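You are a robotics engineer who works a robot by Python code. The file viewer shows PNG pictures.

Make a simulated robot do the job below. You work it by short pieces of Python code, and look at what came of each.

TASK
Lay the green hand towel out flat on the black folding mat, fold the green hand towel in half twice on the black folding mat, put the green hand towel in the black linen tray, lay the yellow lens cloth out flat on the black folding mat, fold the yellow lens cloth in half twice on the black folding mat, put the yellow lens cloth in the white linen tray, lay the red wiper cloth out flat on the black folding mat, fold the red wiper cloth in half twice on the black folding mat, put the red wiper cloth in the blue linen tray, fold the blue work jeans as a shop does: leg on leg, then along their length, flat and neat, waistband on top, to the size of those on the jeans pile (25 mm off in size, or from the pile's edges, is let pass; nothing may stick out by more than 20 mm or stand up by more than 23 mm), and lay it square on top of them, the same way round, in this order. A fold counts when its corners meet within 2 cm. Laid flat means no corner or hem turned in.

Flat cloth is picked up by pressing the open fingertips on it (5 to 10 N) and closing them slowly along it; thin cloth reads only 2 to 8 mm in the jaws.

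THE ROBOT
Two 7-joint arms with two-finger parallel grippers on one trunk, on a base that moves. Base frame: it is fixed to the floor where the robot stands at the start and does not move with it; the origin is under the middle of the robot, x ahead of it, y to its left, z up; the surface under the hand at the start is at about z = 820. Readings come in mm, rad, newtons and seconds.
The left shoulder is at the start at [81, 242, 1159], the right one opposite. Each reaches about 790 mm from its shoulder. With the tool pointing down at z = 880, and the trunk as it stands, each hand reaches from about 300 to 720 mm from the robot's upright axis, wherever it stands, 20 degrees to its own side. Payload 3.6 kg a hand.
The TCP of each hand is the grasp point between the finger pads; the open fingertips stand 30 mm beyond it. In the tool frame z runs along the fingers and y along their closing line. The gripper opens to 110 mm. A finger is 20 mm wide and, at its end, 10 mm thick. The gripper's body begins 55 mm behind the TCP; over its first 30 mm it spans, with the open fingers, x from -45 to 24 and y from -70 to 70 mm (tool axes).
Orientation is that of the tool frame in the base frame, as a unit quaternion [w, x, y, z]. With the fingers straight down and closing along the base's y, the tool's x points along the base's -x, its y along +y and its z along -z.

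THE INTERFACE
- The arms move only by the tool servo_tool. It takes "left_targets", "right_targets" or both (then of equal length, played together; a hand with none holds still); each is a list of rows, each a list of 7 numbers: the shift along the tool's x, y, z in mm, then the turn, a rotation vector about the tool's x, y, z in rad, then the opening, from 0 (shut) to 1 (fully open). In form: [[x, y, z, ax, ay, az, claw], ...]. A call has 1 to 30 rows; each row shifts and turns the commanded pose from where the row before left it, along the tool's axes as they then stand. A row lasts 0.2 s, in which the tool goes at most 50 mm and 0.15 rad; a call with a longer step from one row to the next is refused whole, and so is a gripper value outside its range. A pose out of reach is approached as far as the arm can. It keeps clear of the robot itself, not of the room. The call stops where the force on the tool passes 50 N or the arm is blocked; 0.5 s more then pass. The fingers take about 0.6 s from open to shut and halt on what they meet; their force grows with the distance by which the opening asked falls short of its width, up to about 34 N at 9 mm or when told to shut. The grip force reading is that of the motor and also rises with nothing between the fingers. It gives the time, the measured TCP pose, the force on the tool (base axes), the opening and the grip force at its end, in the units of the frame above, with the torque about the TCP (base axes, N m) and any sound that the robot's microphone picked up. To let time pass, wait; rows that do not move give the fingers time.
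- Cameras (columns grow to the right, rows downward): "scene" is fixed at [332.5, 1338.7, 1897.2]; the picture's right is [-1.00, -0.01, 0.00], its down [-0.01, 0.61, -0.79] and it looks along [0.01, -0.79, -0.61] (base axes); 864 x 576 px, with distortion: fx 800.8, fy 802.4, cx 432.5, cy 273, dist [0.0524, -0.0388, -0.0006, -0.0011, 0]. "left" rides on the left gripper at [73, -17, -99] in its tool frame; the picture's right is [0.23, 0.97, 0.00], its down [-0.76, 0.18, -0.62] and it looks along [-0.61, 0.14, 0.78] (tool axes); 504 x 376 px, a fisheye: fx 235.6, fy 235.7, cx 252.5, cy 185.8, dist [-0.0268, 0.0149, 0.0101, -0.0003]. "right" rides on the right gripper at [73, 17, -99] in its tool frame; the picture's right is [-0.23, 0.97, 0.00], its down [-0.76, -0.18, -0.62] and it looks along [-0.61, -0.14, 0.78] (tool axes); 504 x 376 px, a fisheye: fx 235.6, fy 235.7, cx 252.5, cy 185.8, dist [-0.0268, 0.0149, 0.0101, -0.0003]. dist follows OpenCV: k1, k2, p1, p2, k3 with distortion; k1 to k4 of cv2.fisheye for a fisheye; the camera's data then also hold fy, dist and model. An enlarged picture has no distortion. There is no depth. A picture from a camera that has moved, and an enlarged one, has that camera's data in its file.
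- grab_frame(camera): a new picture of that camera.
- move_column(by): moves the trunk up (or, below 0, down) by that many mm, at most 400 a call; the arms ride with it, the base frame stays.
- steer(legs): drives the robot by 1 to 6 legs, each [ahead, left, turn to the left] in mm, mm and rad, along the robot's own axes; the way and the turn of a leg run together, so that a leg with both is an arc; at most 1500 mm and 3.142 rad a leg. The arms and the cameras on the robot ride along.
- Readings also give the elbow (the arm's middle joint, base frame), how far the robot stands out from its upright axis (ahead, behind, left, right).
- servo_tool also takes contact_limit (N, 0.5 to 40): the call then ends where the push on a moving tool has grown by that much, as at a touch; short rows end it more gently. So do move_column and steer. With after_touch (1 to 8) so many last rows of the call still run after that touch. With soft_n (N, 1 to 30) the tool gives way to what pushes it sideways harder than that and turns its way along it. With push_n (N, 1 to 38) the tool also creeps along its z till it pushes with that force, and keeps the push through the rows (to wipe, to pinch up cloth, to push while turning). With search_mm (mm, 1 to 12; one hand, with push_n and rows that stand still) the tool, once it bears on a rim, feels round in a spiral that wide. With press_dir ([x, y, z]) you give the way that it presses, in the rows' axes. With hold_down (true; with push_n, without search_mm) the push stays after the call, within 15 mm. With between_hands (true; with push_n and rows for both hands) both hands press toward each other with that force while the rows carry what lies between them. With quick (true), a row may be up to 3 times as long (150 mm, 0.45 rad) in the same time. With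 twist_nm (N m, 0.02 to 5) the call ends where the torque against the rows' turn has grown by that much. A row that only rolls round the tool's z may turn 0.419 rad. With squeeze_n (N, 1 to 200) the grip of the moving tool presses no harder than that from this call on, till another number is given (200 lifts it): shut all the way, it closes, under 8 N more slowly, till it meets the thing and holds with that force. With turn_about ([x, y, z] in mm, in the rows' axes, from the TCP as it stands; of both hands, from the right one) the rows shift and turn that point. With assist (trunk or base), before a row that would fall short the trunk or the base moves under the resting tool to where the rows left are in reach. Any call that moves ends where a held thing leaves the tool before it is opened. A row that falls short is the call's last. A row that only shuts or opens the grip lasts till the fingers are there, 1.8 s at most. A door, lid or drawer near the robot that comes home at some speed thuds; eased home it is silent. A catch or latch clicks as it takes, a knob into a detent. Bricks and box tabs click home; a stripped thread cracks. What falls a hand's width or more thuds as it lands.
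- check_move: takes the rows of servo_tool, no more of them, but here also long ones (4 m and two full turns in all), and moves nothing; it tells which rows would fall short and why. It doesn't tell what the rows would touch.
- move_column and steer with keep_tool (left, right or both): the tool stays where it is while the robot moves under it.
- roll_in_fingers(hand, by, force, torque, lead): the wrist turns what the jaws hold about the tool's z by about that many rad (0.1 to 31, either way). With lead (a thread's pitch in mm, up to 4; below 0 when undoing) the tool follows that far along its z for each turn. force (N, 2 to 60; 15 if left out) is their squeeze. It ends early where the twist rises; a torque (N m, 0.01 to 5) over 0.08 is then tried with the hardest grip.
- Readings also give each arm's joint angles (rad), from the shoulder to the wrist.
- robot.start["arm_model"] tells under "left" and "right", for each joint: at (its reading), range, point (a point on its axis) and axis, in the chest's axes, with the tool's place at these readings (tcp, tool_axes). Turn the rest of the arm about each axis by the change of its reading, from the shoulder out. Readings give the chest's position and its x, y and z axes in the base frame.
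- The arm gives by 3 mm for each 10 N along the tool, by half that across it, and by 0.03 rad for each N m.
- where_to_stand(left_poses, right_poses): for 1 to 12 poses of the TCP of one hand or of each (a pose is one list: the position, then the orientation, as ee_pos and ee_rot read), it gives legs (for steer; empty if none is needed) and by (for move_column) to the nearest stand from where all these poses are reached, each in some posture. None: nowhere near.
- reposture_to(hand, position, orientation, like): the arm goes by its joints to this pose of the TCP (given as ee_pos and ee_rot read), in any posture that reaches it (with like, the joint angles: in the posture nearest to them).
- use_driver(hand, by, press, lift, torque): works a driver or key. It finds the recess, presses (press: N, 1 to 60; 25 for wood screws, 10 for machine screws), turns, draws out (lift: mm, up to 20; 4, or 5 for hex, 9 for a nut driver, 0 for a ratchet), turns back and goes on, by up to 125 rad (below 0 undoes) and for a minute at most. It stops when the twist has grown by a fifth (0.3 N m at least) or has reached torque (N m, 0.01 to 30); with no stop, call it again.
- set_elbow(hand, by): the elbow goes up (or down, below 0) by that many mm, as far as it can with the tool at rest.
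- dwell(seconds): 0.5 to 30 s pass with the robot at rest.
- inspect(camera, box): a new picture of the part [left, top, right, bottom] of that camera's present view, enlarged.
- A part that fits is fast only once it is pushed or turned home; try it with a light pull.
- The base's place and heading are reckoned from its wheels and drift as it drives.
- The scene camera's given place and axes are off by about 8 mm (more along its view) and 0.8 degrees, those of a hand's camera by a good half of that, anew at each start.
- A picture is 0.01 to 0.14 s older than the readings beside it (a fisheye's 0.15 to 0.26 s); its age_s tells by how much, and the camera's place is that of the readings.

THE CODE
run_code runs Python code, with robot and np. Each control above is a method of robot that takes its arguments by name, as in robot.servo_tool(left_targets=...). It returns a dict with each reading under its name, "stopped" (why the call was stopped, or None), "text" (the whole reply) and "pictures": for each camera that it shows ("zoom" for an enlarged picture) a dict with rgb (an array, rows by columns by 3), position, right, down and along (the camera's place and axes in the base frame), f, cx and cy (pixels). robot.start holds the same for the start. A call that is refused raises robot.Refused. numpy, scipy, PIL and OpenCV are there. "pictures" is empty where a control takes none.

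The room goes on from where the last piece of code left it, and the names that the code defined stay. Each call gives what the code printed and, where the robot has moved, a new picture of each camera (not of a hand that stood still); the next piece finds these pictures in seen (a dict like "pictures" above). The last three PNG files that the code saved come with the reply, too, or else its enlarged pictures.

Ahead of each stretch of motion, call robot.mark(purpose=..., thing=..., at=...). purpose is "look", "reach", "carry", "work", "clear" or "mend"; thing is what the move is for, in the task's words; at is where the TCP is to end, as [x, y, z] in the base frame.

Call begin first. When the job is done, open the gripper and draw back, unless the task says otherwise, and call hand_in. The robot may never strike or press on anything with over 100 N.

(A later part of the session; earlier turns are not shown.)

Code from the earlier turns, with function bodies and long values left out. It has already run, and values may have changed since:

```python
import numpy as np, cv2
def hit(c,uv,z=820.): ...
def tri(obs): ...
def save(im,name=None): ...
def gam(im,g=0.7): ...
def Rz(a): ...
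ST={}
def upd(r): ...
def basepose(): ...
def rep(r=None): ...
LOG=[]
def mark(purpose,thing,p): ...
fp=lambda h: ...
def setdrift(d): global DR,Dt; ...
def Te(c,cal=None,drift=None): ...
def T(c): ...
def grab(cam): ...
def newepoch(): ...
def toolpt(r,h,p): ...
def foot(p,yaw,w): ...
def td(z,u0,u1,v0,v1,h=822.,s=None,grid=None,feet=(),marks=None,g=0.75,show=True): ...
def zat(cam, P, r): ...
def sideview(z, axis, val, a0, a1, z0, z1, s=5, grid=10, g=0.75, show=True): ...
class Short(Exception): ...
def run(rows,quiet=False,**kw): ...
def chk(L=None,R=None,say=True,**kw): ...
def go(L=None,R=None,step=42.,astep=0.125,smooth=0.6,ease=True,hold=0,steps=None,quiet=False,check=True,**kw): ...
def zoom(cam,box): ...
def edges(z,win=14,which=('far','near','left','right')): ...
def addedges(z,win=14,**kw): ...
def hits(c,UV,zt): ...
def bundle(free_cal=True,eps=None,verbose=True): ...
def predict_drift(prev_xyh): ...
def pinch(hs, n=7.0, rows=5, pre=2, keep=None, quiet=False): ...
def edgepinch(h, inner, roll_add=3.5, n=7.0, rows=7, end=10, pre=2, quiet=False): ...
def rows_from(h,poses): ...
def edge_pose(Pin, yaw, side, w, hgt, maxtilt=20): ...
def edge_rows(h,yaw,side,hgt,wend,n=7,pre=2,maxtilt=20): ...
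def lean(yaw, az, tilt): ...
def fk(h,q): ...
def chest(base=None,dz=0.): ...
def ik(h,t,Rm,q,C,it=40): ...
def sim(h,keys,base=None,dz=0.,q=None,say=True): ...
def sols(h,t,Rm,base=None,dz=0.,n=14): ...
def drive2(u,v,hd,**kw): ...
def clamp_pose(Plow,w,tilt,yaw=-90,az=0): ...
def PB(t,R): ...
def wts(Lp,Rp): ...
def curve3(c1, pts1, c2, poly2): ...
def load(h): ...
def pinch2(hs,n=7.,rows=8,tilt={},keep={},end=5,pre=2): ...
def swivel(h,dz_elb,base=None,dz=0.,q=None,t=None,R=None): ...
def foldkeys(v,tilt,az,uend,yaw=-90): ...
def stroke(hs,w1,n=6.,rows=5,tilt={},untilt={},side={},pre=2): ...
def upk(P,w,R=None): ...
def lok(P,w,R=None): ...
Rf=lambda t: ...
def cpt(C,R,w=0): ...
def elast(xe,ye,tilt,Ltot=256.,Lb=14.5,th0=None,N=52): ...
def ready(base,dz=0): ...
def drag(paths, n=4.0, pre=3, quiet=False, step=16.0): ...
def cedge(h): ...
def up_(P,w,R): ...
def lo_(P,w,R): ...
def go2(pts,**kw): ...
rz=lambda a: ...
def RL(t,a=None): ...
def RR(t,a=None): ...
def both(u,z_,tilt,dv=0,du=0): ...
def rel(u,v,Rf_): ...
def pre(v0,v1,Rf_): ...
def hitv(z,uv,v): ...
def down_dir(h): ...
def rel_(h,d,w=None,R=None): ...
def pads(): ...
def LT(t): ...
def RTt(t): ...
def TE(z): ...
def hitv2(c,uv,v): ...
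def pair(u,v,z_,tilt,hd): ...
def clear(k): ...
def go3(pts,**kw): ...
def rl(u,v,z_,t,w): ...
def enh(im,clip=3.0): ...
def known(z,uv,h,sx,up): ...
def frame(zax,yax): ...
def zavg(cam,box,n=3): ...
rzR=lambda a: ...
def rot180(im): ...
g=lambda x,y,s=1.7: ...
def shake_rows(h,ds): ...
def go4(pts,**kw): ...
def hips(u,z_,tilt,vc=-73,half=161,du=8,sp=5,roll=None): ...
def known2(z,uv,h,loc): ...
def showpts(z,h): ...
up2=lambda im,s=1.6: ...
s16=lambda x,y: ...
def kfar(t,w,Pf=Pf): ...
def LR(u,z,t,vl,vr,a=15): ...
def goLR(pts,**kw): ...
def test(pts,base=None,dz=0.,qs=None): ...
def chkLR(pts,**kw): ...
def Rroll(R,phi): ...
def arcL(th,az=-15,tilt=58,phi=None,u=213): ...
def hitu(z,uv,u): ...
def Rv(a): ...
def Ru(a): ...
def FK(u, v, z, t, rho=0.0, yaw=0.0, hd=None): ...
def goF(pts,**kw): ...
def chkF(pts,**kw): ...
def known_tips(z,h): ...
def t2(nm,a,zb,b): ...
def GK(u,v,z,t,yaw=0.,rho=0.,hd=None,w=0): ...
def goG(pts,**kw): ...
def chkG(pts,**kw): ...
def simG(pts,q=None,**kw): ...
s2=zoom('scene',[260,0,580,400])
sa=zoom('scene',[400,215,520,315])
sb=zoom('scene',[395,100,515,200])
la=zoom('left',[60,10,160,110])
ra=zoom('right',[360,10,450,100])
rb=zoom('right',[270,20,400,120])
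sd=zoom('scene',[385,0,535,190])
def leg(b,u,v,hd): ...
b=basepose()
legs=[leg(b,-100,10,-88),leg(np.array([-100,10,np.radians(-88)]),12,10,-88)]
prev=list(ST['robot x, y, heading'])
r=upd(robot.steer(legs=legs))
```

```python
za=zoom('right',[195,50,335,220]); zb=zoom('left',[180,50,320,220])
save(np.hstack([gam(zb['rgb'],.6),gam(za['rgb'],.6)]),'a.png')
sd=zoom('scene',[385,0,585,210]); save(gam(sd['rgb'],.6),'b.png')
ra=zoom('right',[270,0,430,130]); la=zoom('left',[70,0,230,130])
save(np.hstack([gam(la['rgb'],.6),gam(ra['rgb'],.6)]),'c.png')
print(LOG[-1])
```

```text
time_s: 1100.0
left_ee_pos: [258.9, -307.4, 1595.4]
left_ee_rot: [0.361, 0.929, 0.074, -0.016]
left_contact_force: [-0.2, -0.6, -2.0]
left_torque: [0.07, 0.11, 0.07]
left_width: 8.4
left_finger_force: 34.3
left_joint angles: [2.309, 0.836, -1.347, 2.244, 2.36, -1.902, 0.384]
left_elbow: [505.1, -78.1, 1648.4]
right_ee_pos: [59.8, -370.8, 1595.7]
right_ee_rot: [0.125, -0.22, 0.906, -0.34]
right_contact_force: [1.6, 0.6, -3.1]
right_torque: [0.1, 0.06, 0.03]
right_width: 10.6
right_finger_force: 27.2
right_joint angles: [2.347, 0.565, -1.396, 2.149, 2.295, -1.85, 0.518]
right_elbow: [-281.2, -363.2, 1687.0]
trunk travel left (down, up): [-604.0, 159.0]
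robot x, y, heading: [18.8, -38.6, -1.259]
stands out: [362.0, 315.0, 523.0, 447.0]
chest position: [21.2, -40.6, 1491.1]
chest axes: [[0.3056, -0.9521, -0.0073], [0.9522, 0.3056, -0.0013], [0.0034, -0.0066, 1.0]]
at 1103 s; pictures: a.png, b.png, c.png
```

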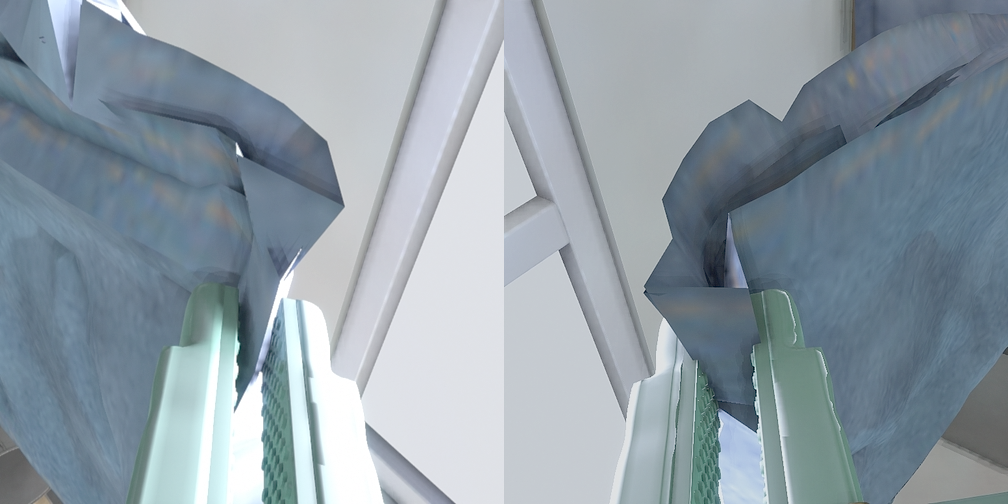

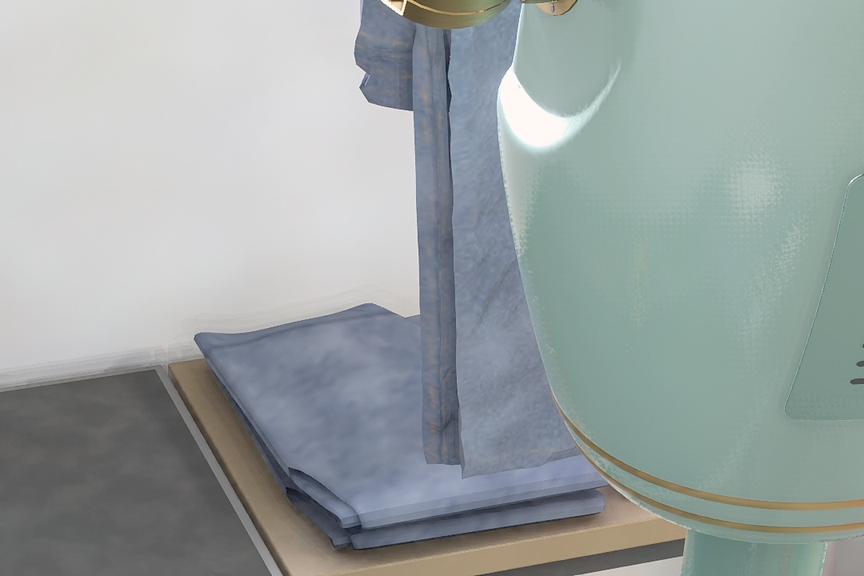

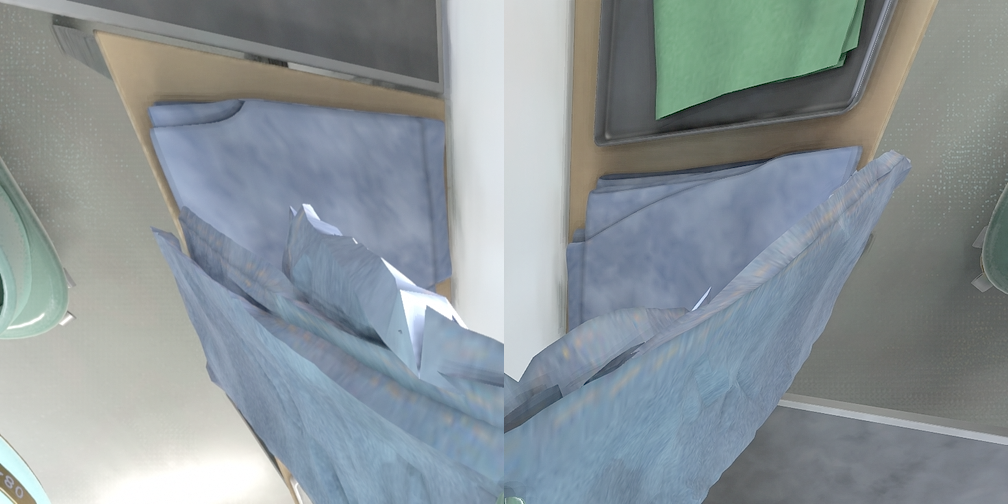

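```python
la2=zoom('left',[85,0,220,100]); ra2=zoom('right',[285,0,420,100]); sp=zoom('scene',[380,95,560,225])
ims=[td(z,-110,270,-790,-330,h=866,s=1.6,grid=20,show=False,g=.6) for z in (sp,la2,ra2)]
save(np.hstack(ims[:2]),'a.png'); save(np.hstack([ims[0],ims[2]]),'b.png')
ims=[td(z,-110,290,-790,-330,h=821,s=1.6,grid=20,show=False,g=.6) for z in (sp,la2)]
save(np.hstack(ims),'c.png')
```

```text
at 1103 s; pictures: a.png, b.png, c.png
```

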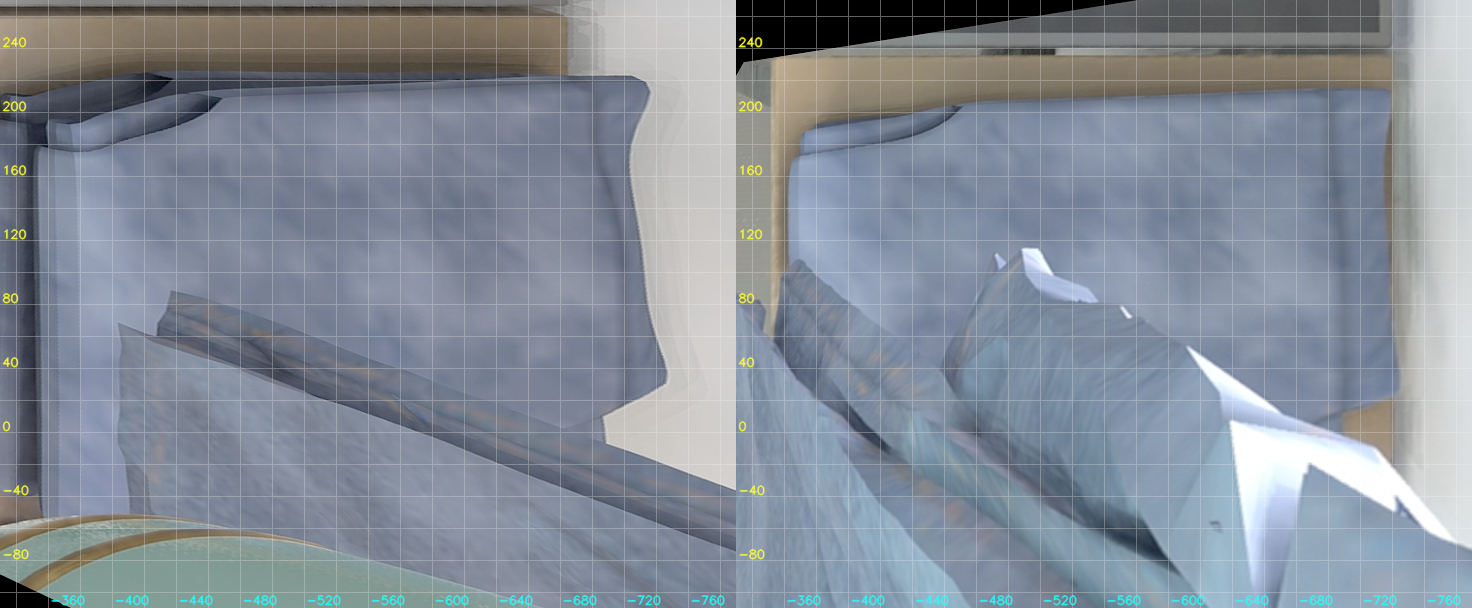

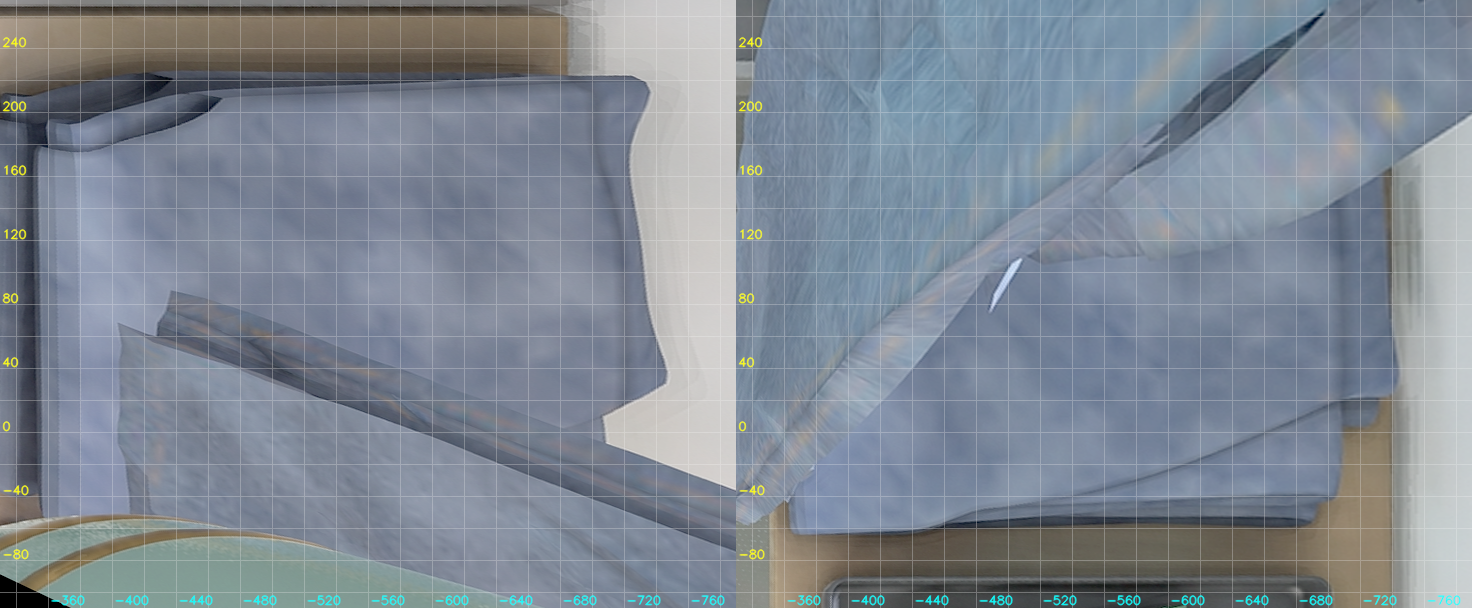

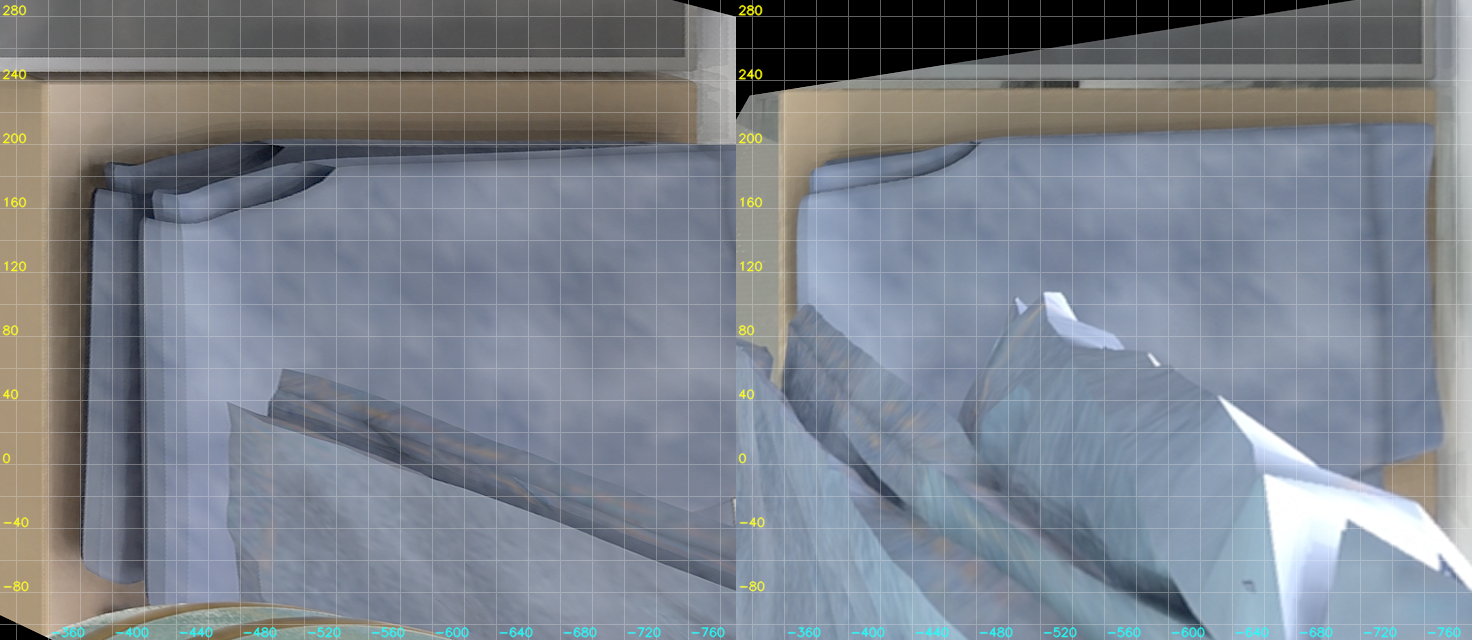

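```python
gl=grab('left'); gr=grab('right')
for n,z,uv in (('L junction',gl,(338,30)),('L rail lower edge',gl,(300,95)),('L rail upper edge',gl,(320,95)),('R junction',gr,(188,115)),('R rail lower',gr,(205,110)),('R rail upper',gr,(185,100))):
    print(n,hitv(z,uv,-775).round(0))
print(tri([(T(gl),(338,30)),(T(gr),(188,115))]))
a=sideview(gl,'v',-775,-300,400,800,1600,s=1,grid=50,show=False); b=sideview(gr,'v',-775,-300,400,800,1600,s=1,grid=50,show=False); save(np.hstack([a,b]),'a.png')
save(sideview(grab('scene'),'v',-775,-300,400,800,1400,s=1,grid=50,show=False),'b.png')
for n,ob in {'inner inseam':[(sd,(425,463)),(la,(181,206))],'outer inseam':[(sd,(463,477)),(la,(151,227))],'outseam':[(sd,(580,457)),(ra,(398,152))],'wb centre':[(sd,(368,101)),(la,(305,205))]}.items():
    P,e=tri([(T(z),uv) for z,uv in ob]); print(n,P.round(0),np.round(e,1))
print(hit(T(ra),(390,151),899),hit(T(ra),(407,162),899))
```

```text
L junction [ 179. -775. 1366.]
L rail lower edge [ -33. -775. 1314.]
L rail upper edge [   0. -775. 1374.]
R junction [ 149. -775. 1386.]
R rail lower [ 166. -775. 1329.]
R rail upper [ 104. -775. 1380.]
(array([ 174.33 , -814.063, 1355.025]), [9.226439117823745, 9.226439117825656])
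inner inseam [ 119. -361.  916.] [2.4 2.4]
outer inseam [ 100. -323.  921.] [1.6 1.6]
outseam [ -39. -337.  901.] [24.3 24.3]
wb centre [ 171. -400. 1226.] [2.6 2.6]
[ -60.68  -331.105  899.   ] [ -51.171 -312.43   899.   ]
at 1103 s; pictures: a.png, b.png
```

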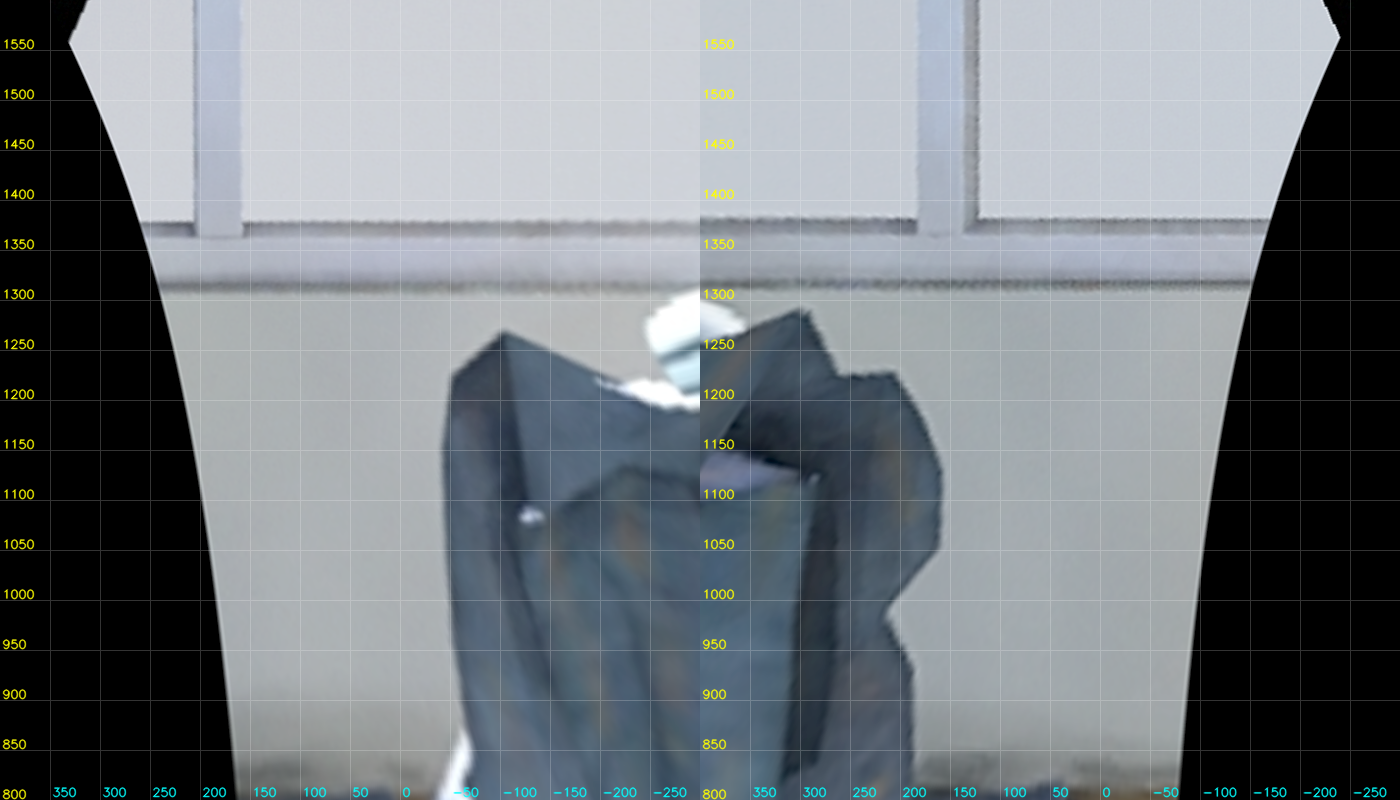

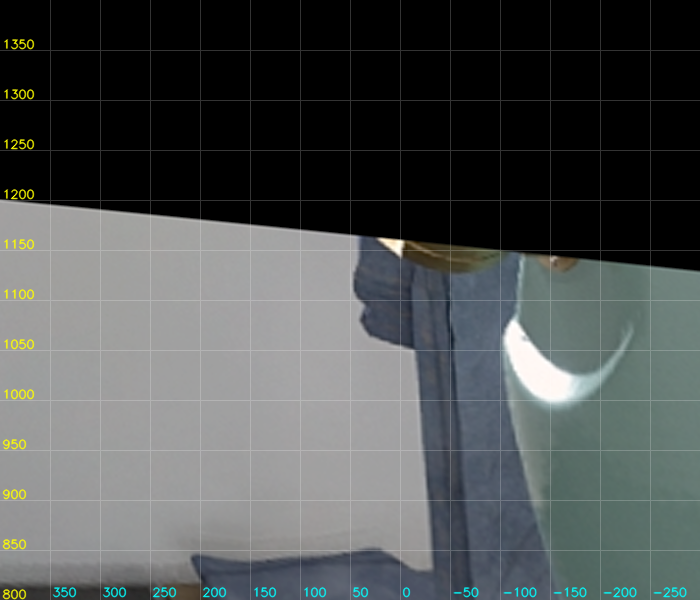

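```python
def PK(v,z,t,du=0.,yaw=-87.): return (62+du+0.052*(-387-v),v,z,t,yaw)
pts=[PK(-336,1540,40),PK(-338,1499,40),PK(-420,1493,42),PK(-490,1476,44),PK(-535,1452,45)]
t=chkG(pts)
if 'every row' in t:
    mark('work','blue work jeans',(70,-535,1452))
    goG(pts,step=22,hold=3)
sd=zoom('scene',[385,60,585,215]); save(gam(sd['rgb'],.6),'a.png')
ra=zoom('right',[290,0,480,150]); la=zoom('left',[20,0,210,150])
save(np.hstack([gam(la['rgb'],.6),gam(ra['rgb'],.6)]),'b.png')
ims=[td(z,-110,270,-600,-280,h=868,s=2,grid=20,show=False,g=.6) for z in (la,ra)]
save(np.hstack(ims),'c.png')
```

```text
8 rows; every row is in reach
L tip [ 164.3 -531.5 1452.2] z-ax [-0.15 -0.69 -0.71] yaw 176 w 8.4 F [-1.1  0.2 -2.8] grip 34.3 elb [ 455. -256. 1543.]
R tip [ -31.  -538.3 1452.5] z-ax [ 0.23 -0.67 -0.7 ] yaw 10 w 10.6 F [ 0.7  0.5 -3.5] grip 27.6 elb [-351. -299. 1558.]
t 1107.0 base [13.984  1.806 -1.573]
at 1108 s; pictures: scene, right, left, a.png, b.png, c.png
```

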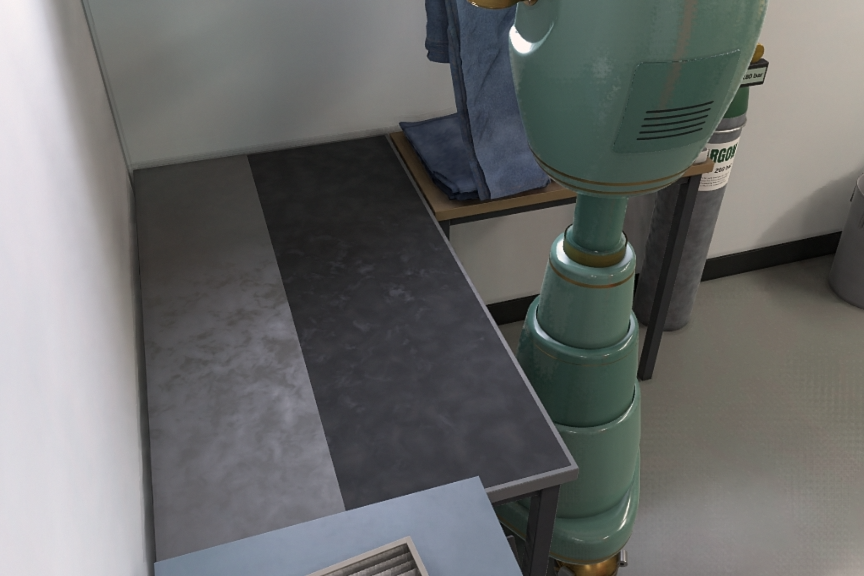

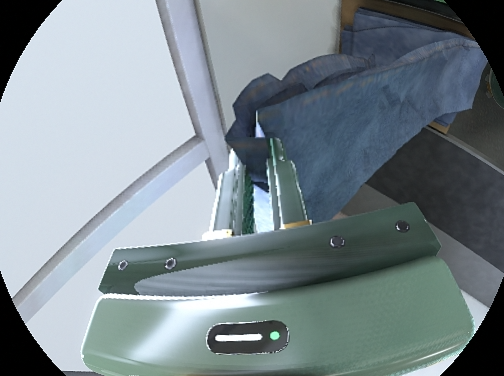

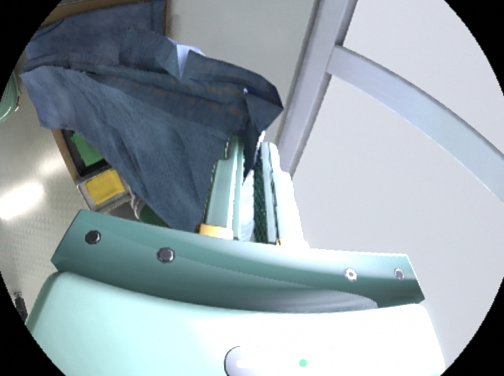

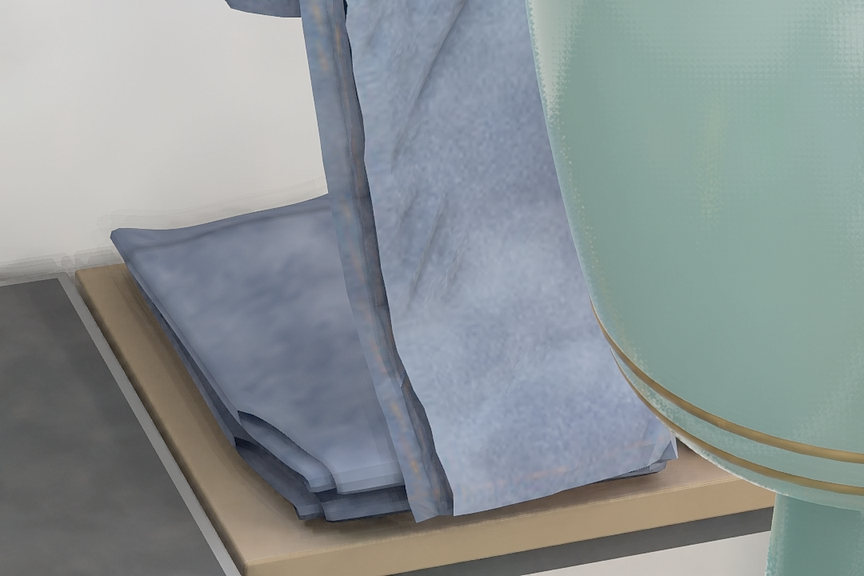

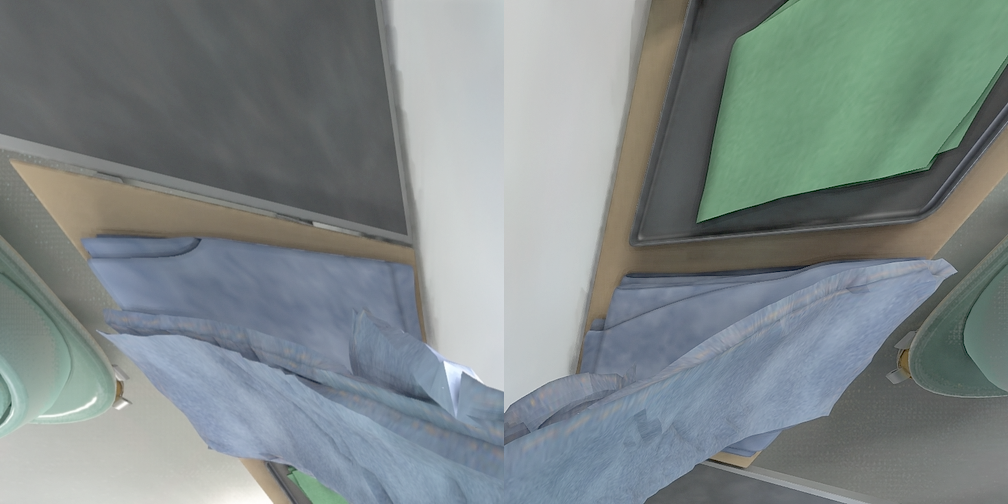

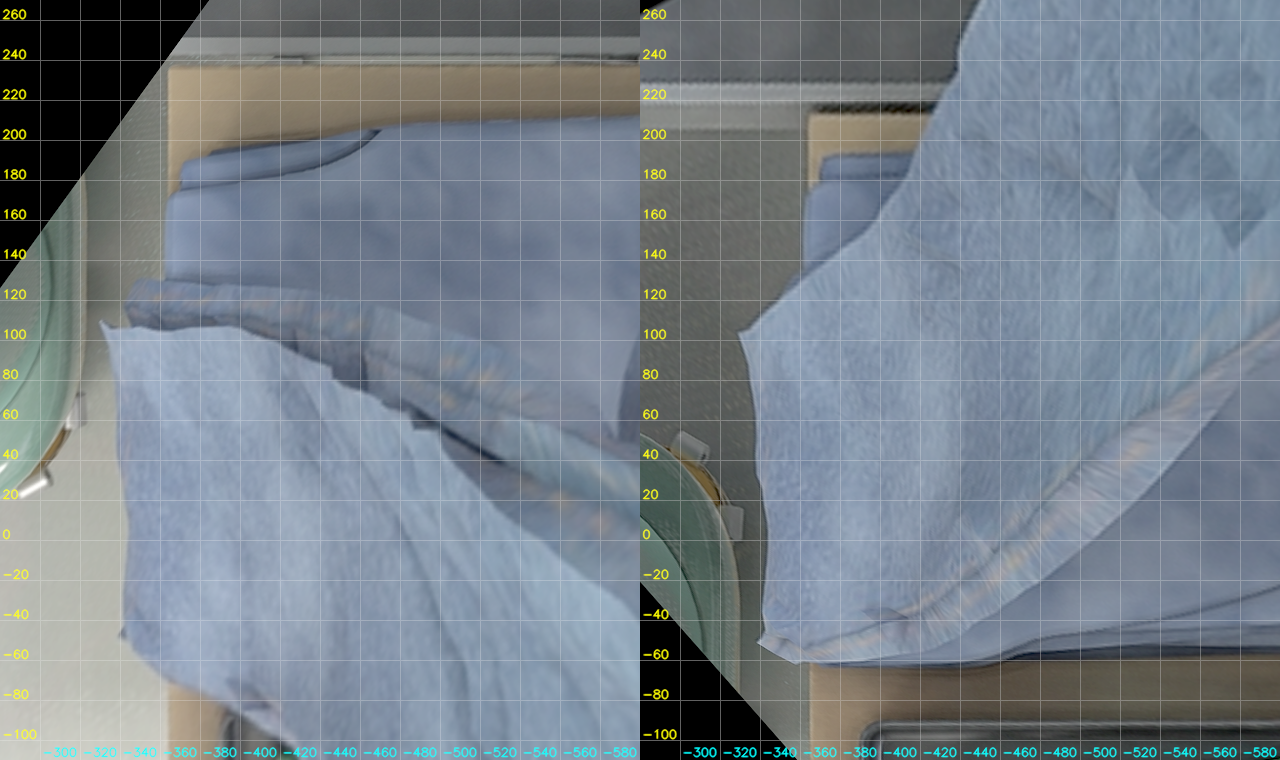

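```python
goG([PK(-585,1450,46,du=6)],step=14,hold=2)
sd=zoom('scene',[385,60,585,215]); save(gam(sd['rgb'],.6),'a.png')
ra=zoom('right',[310,0,500,150]); la=zoom('left',[4,0,194,150])
ims=[td(z,-110,270,-600,-280,h=870,s=2,grid=20,show=False,g=.6) for z in (la,ra)]
save(np.hstack(ims),'c.png')
```

```text
L tip [ 178.3 -578.9 1450.3] z-ax [-0.16 -0.71 -0.69] yaw 176 w 8.4 F [-2.   0.1 -3.1] grip 33.8 elb [ 449. -266. 1530.]
R tip [ -19.8 -592.8 1450.5] z-ax [ 0.22 -0.69 -0.69] yaw 11 w 10.6 F [ 2.8 -0.6 -3.1] grip 27.3 elb [-325. -315. 1547.]
t 1110.3 base [13.984  1.806 -1.573]
at 1112 s; pictures: scene, right, left, a.png, c.png
```

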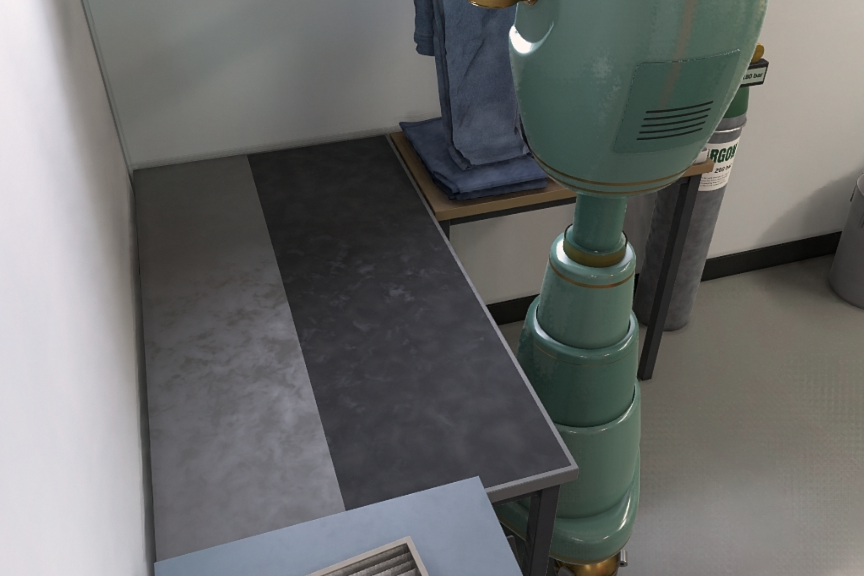

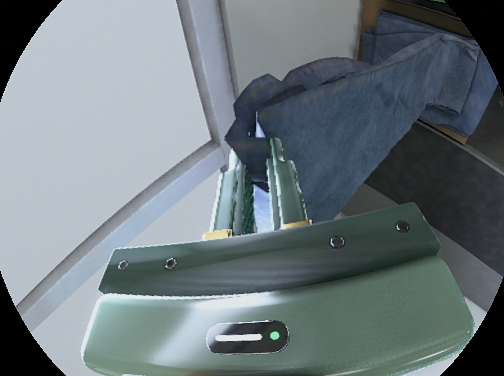

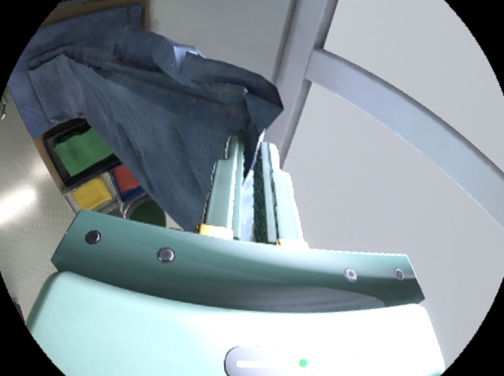

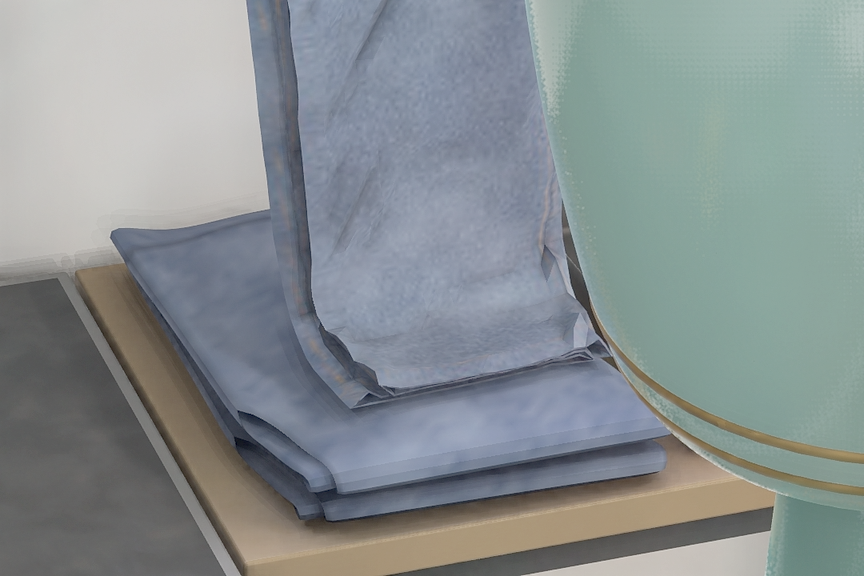

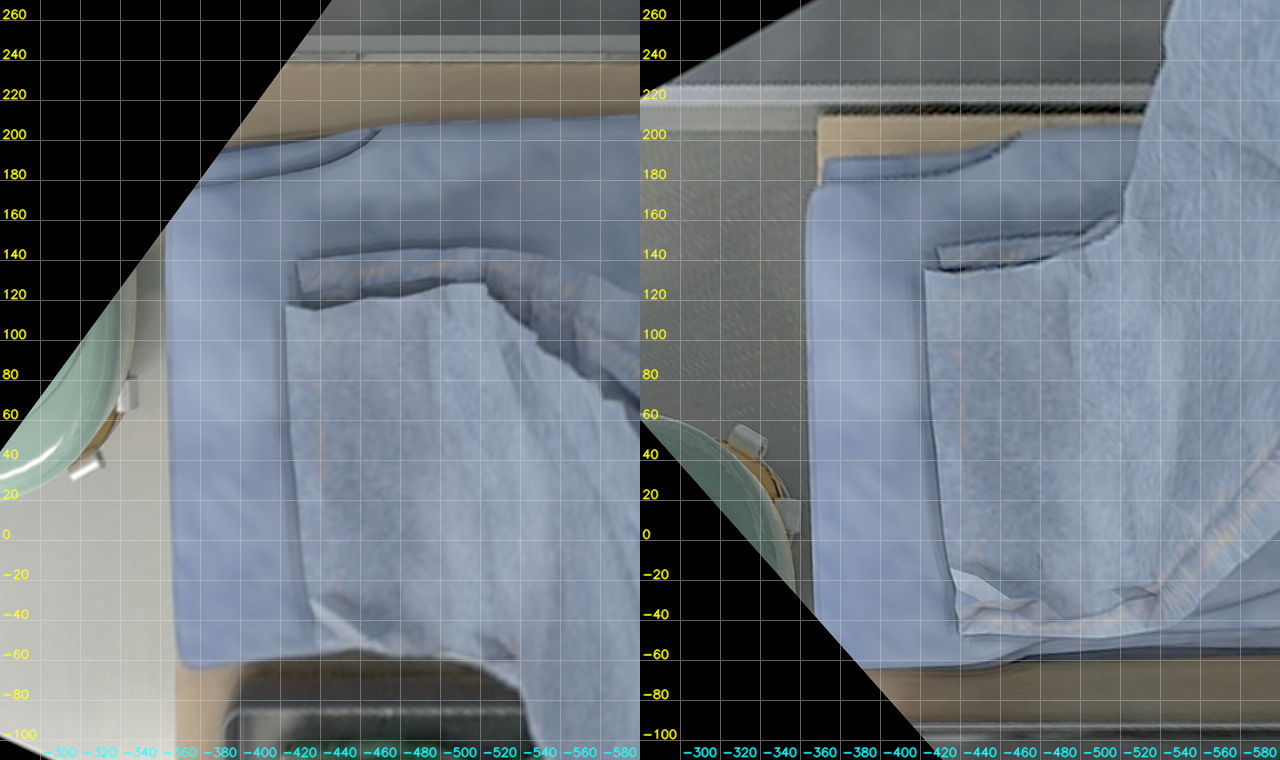

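```python
pts=[PK(-645,1370,49,du=5),PK(-695,1315,53,du=4),PK(-716,1275,55,du=3),PK(-718,1238,55,du=3)]
t=chkG(pts)
if 'every row' in t:
    mark('work','blue work jeans',(82,-718,1238))
    goG(pts,step=20,hold=2)
sd=zoom('scene',[365,20,565,215]); save(gam(sd['rgb'],.6),'a.png')
ra=zoom('right',[270,0,504,200]); la=zoom('left',[0,0,234,200])
save(np.hstack([gam(la['rgb'],.6),gam(ra['rgb'],.6)]),'b.png')
ims=[td(z,-110,270,-820,-400,h=870,s=1.7,grid=20,show=False,g=.6) for z in (la,ra)]
save(np.hstack(ims),'c.png')
```

```text
8 rows; every row is in reach
L tip [ 182.7 -716.  1239.3] z-ax [-0.15 -0.81 -0.57] yaw 174 w 7.9 F [-3.   0.3 -3.2] grip 34.0 elb [ 377. -297. 1407.]
R tip [ -16.9 -725.3 1238.3] z-ax [ 0.23 -0.79 -0.57] yaw 12 w 10.6 F [ 2.4  1.  -3. ] grip 27.1 elb [-241. -325. 1412.]
t 1115.9 base [13.984  1.806 -1.573]
at 1117 s; pictures: scene, right, left, a.png, b.png, c.png
```

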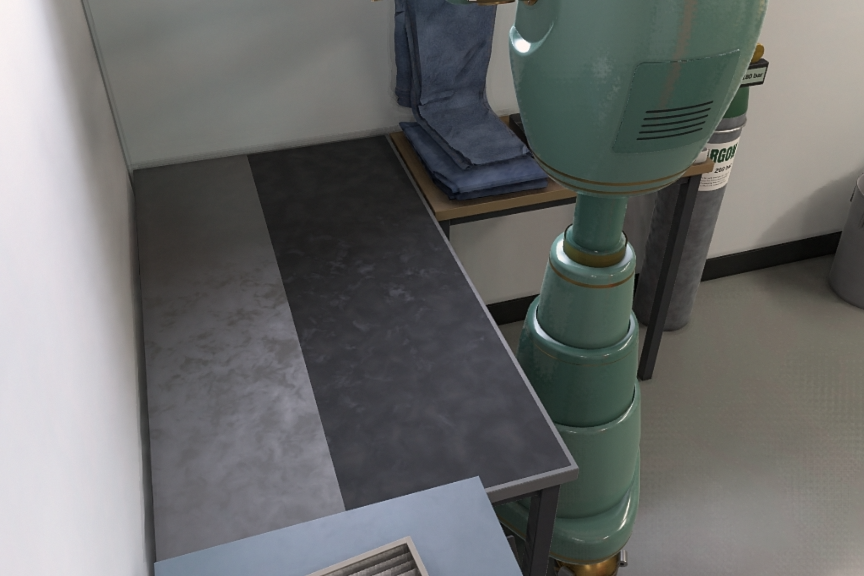

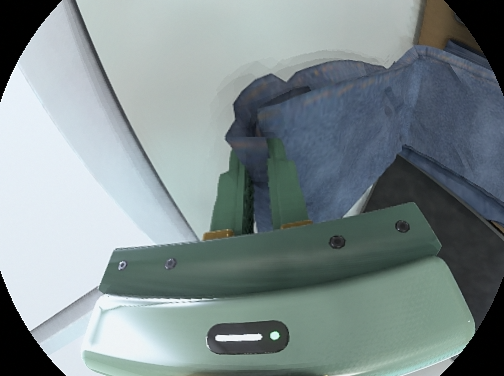

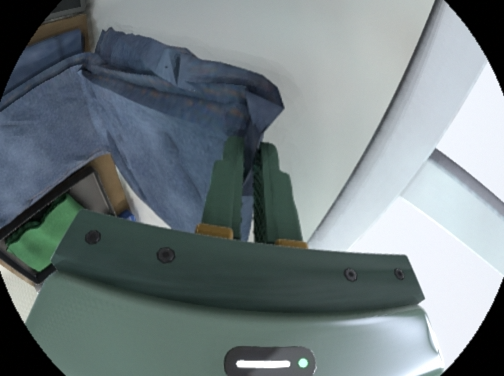

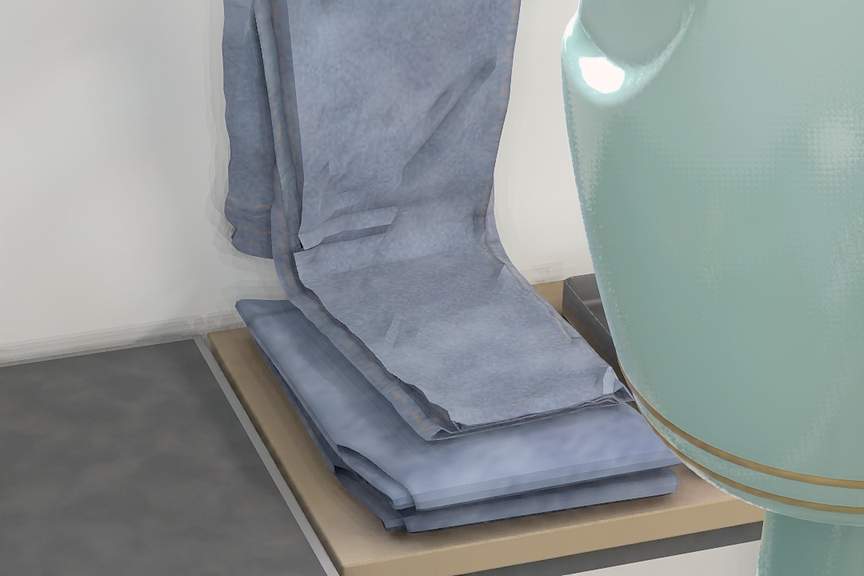

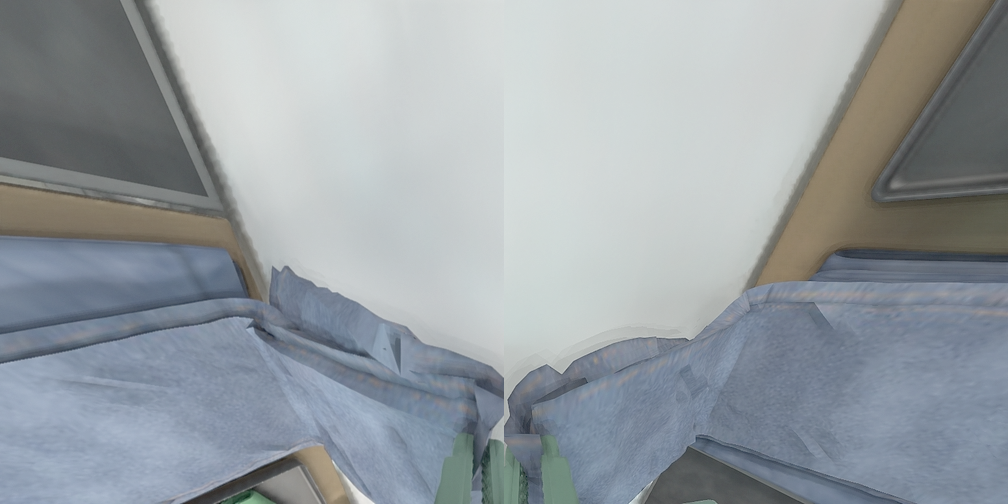

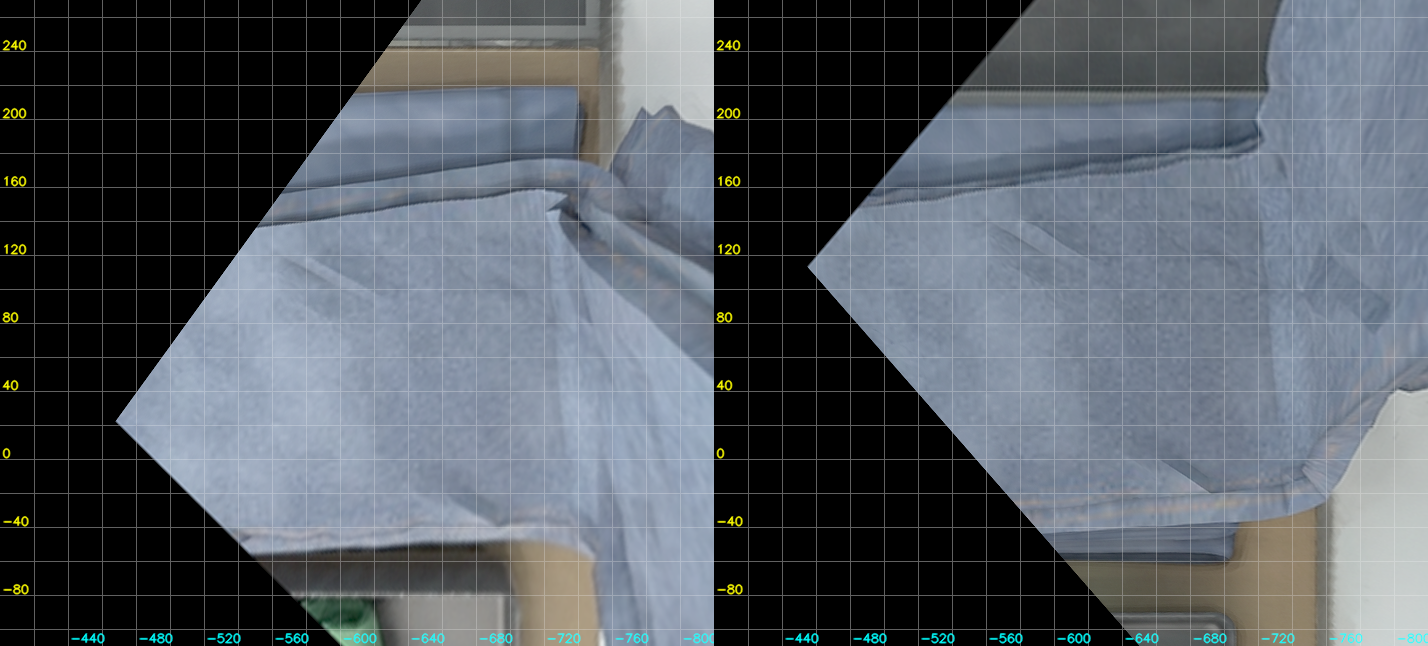

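```python
print(tri([(T(sd),(240,253)),(T(la),(286,265))]))
pts=[PK(-690,1205,55,du=3),PK(-655,1178,55,du=3),PK(-609,1136,54,du=2),PK(-564,1089,53,du=2)]
t=chkG(pts)
if 'every row' in t:
    mark('work','blue work jeans',(73,-564,1089))
    goG(pts,step=20,hold=2)
sd=zoom('scene',[365,20,565,215]); save(gam(sd['rgb'],.6),'a.png')
ra=zoom('right',[210,0,450,200]); la=zoom('left',[50,0,290,200])
save(np.hstack([gam(la['rgb'],.6),gam(ra['rgb'],.6)]),'b.png')
ims=[td(z,-110,270,-820,-400,h=885,s=1.7,grid=20,show=False,g=.6) for z in (la,ra)]
save(np.hstack(ims),'c.png')
```

```text
(array([ 205.496, -785.251,  887.057]), [5.46800195352528, 5.468001953525354])
7 rows; every row is in reach
L tip [ 171.5 -557.9 1089.6] z-ax [-0.15 -0.79 -0.59] yaw 175 w 7.9 F [-0.3  0.1 -2.2] grip 33.7 elb [ 421. -217. 1312.]
R tip [ -26.8 -568.5 1091.6] z-ax [ 0.23 -0.77 -0.59] yaw 11 w 10.6 F [ 1.7 -0.8 -2.2] grip 27.1 elb [-317. -260. 1308.]
t 1120.1 base [13.984  1.806 -1.573]
at 1120 s; pictures: scene, right, left, a.png, b.png, c.png
```

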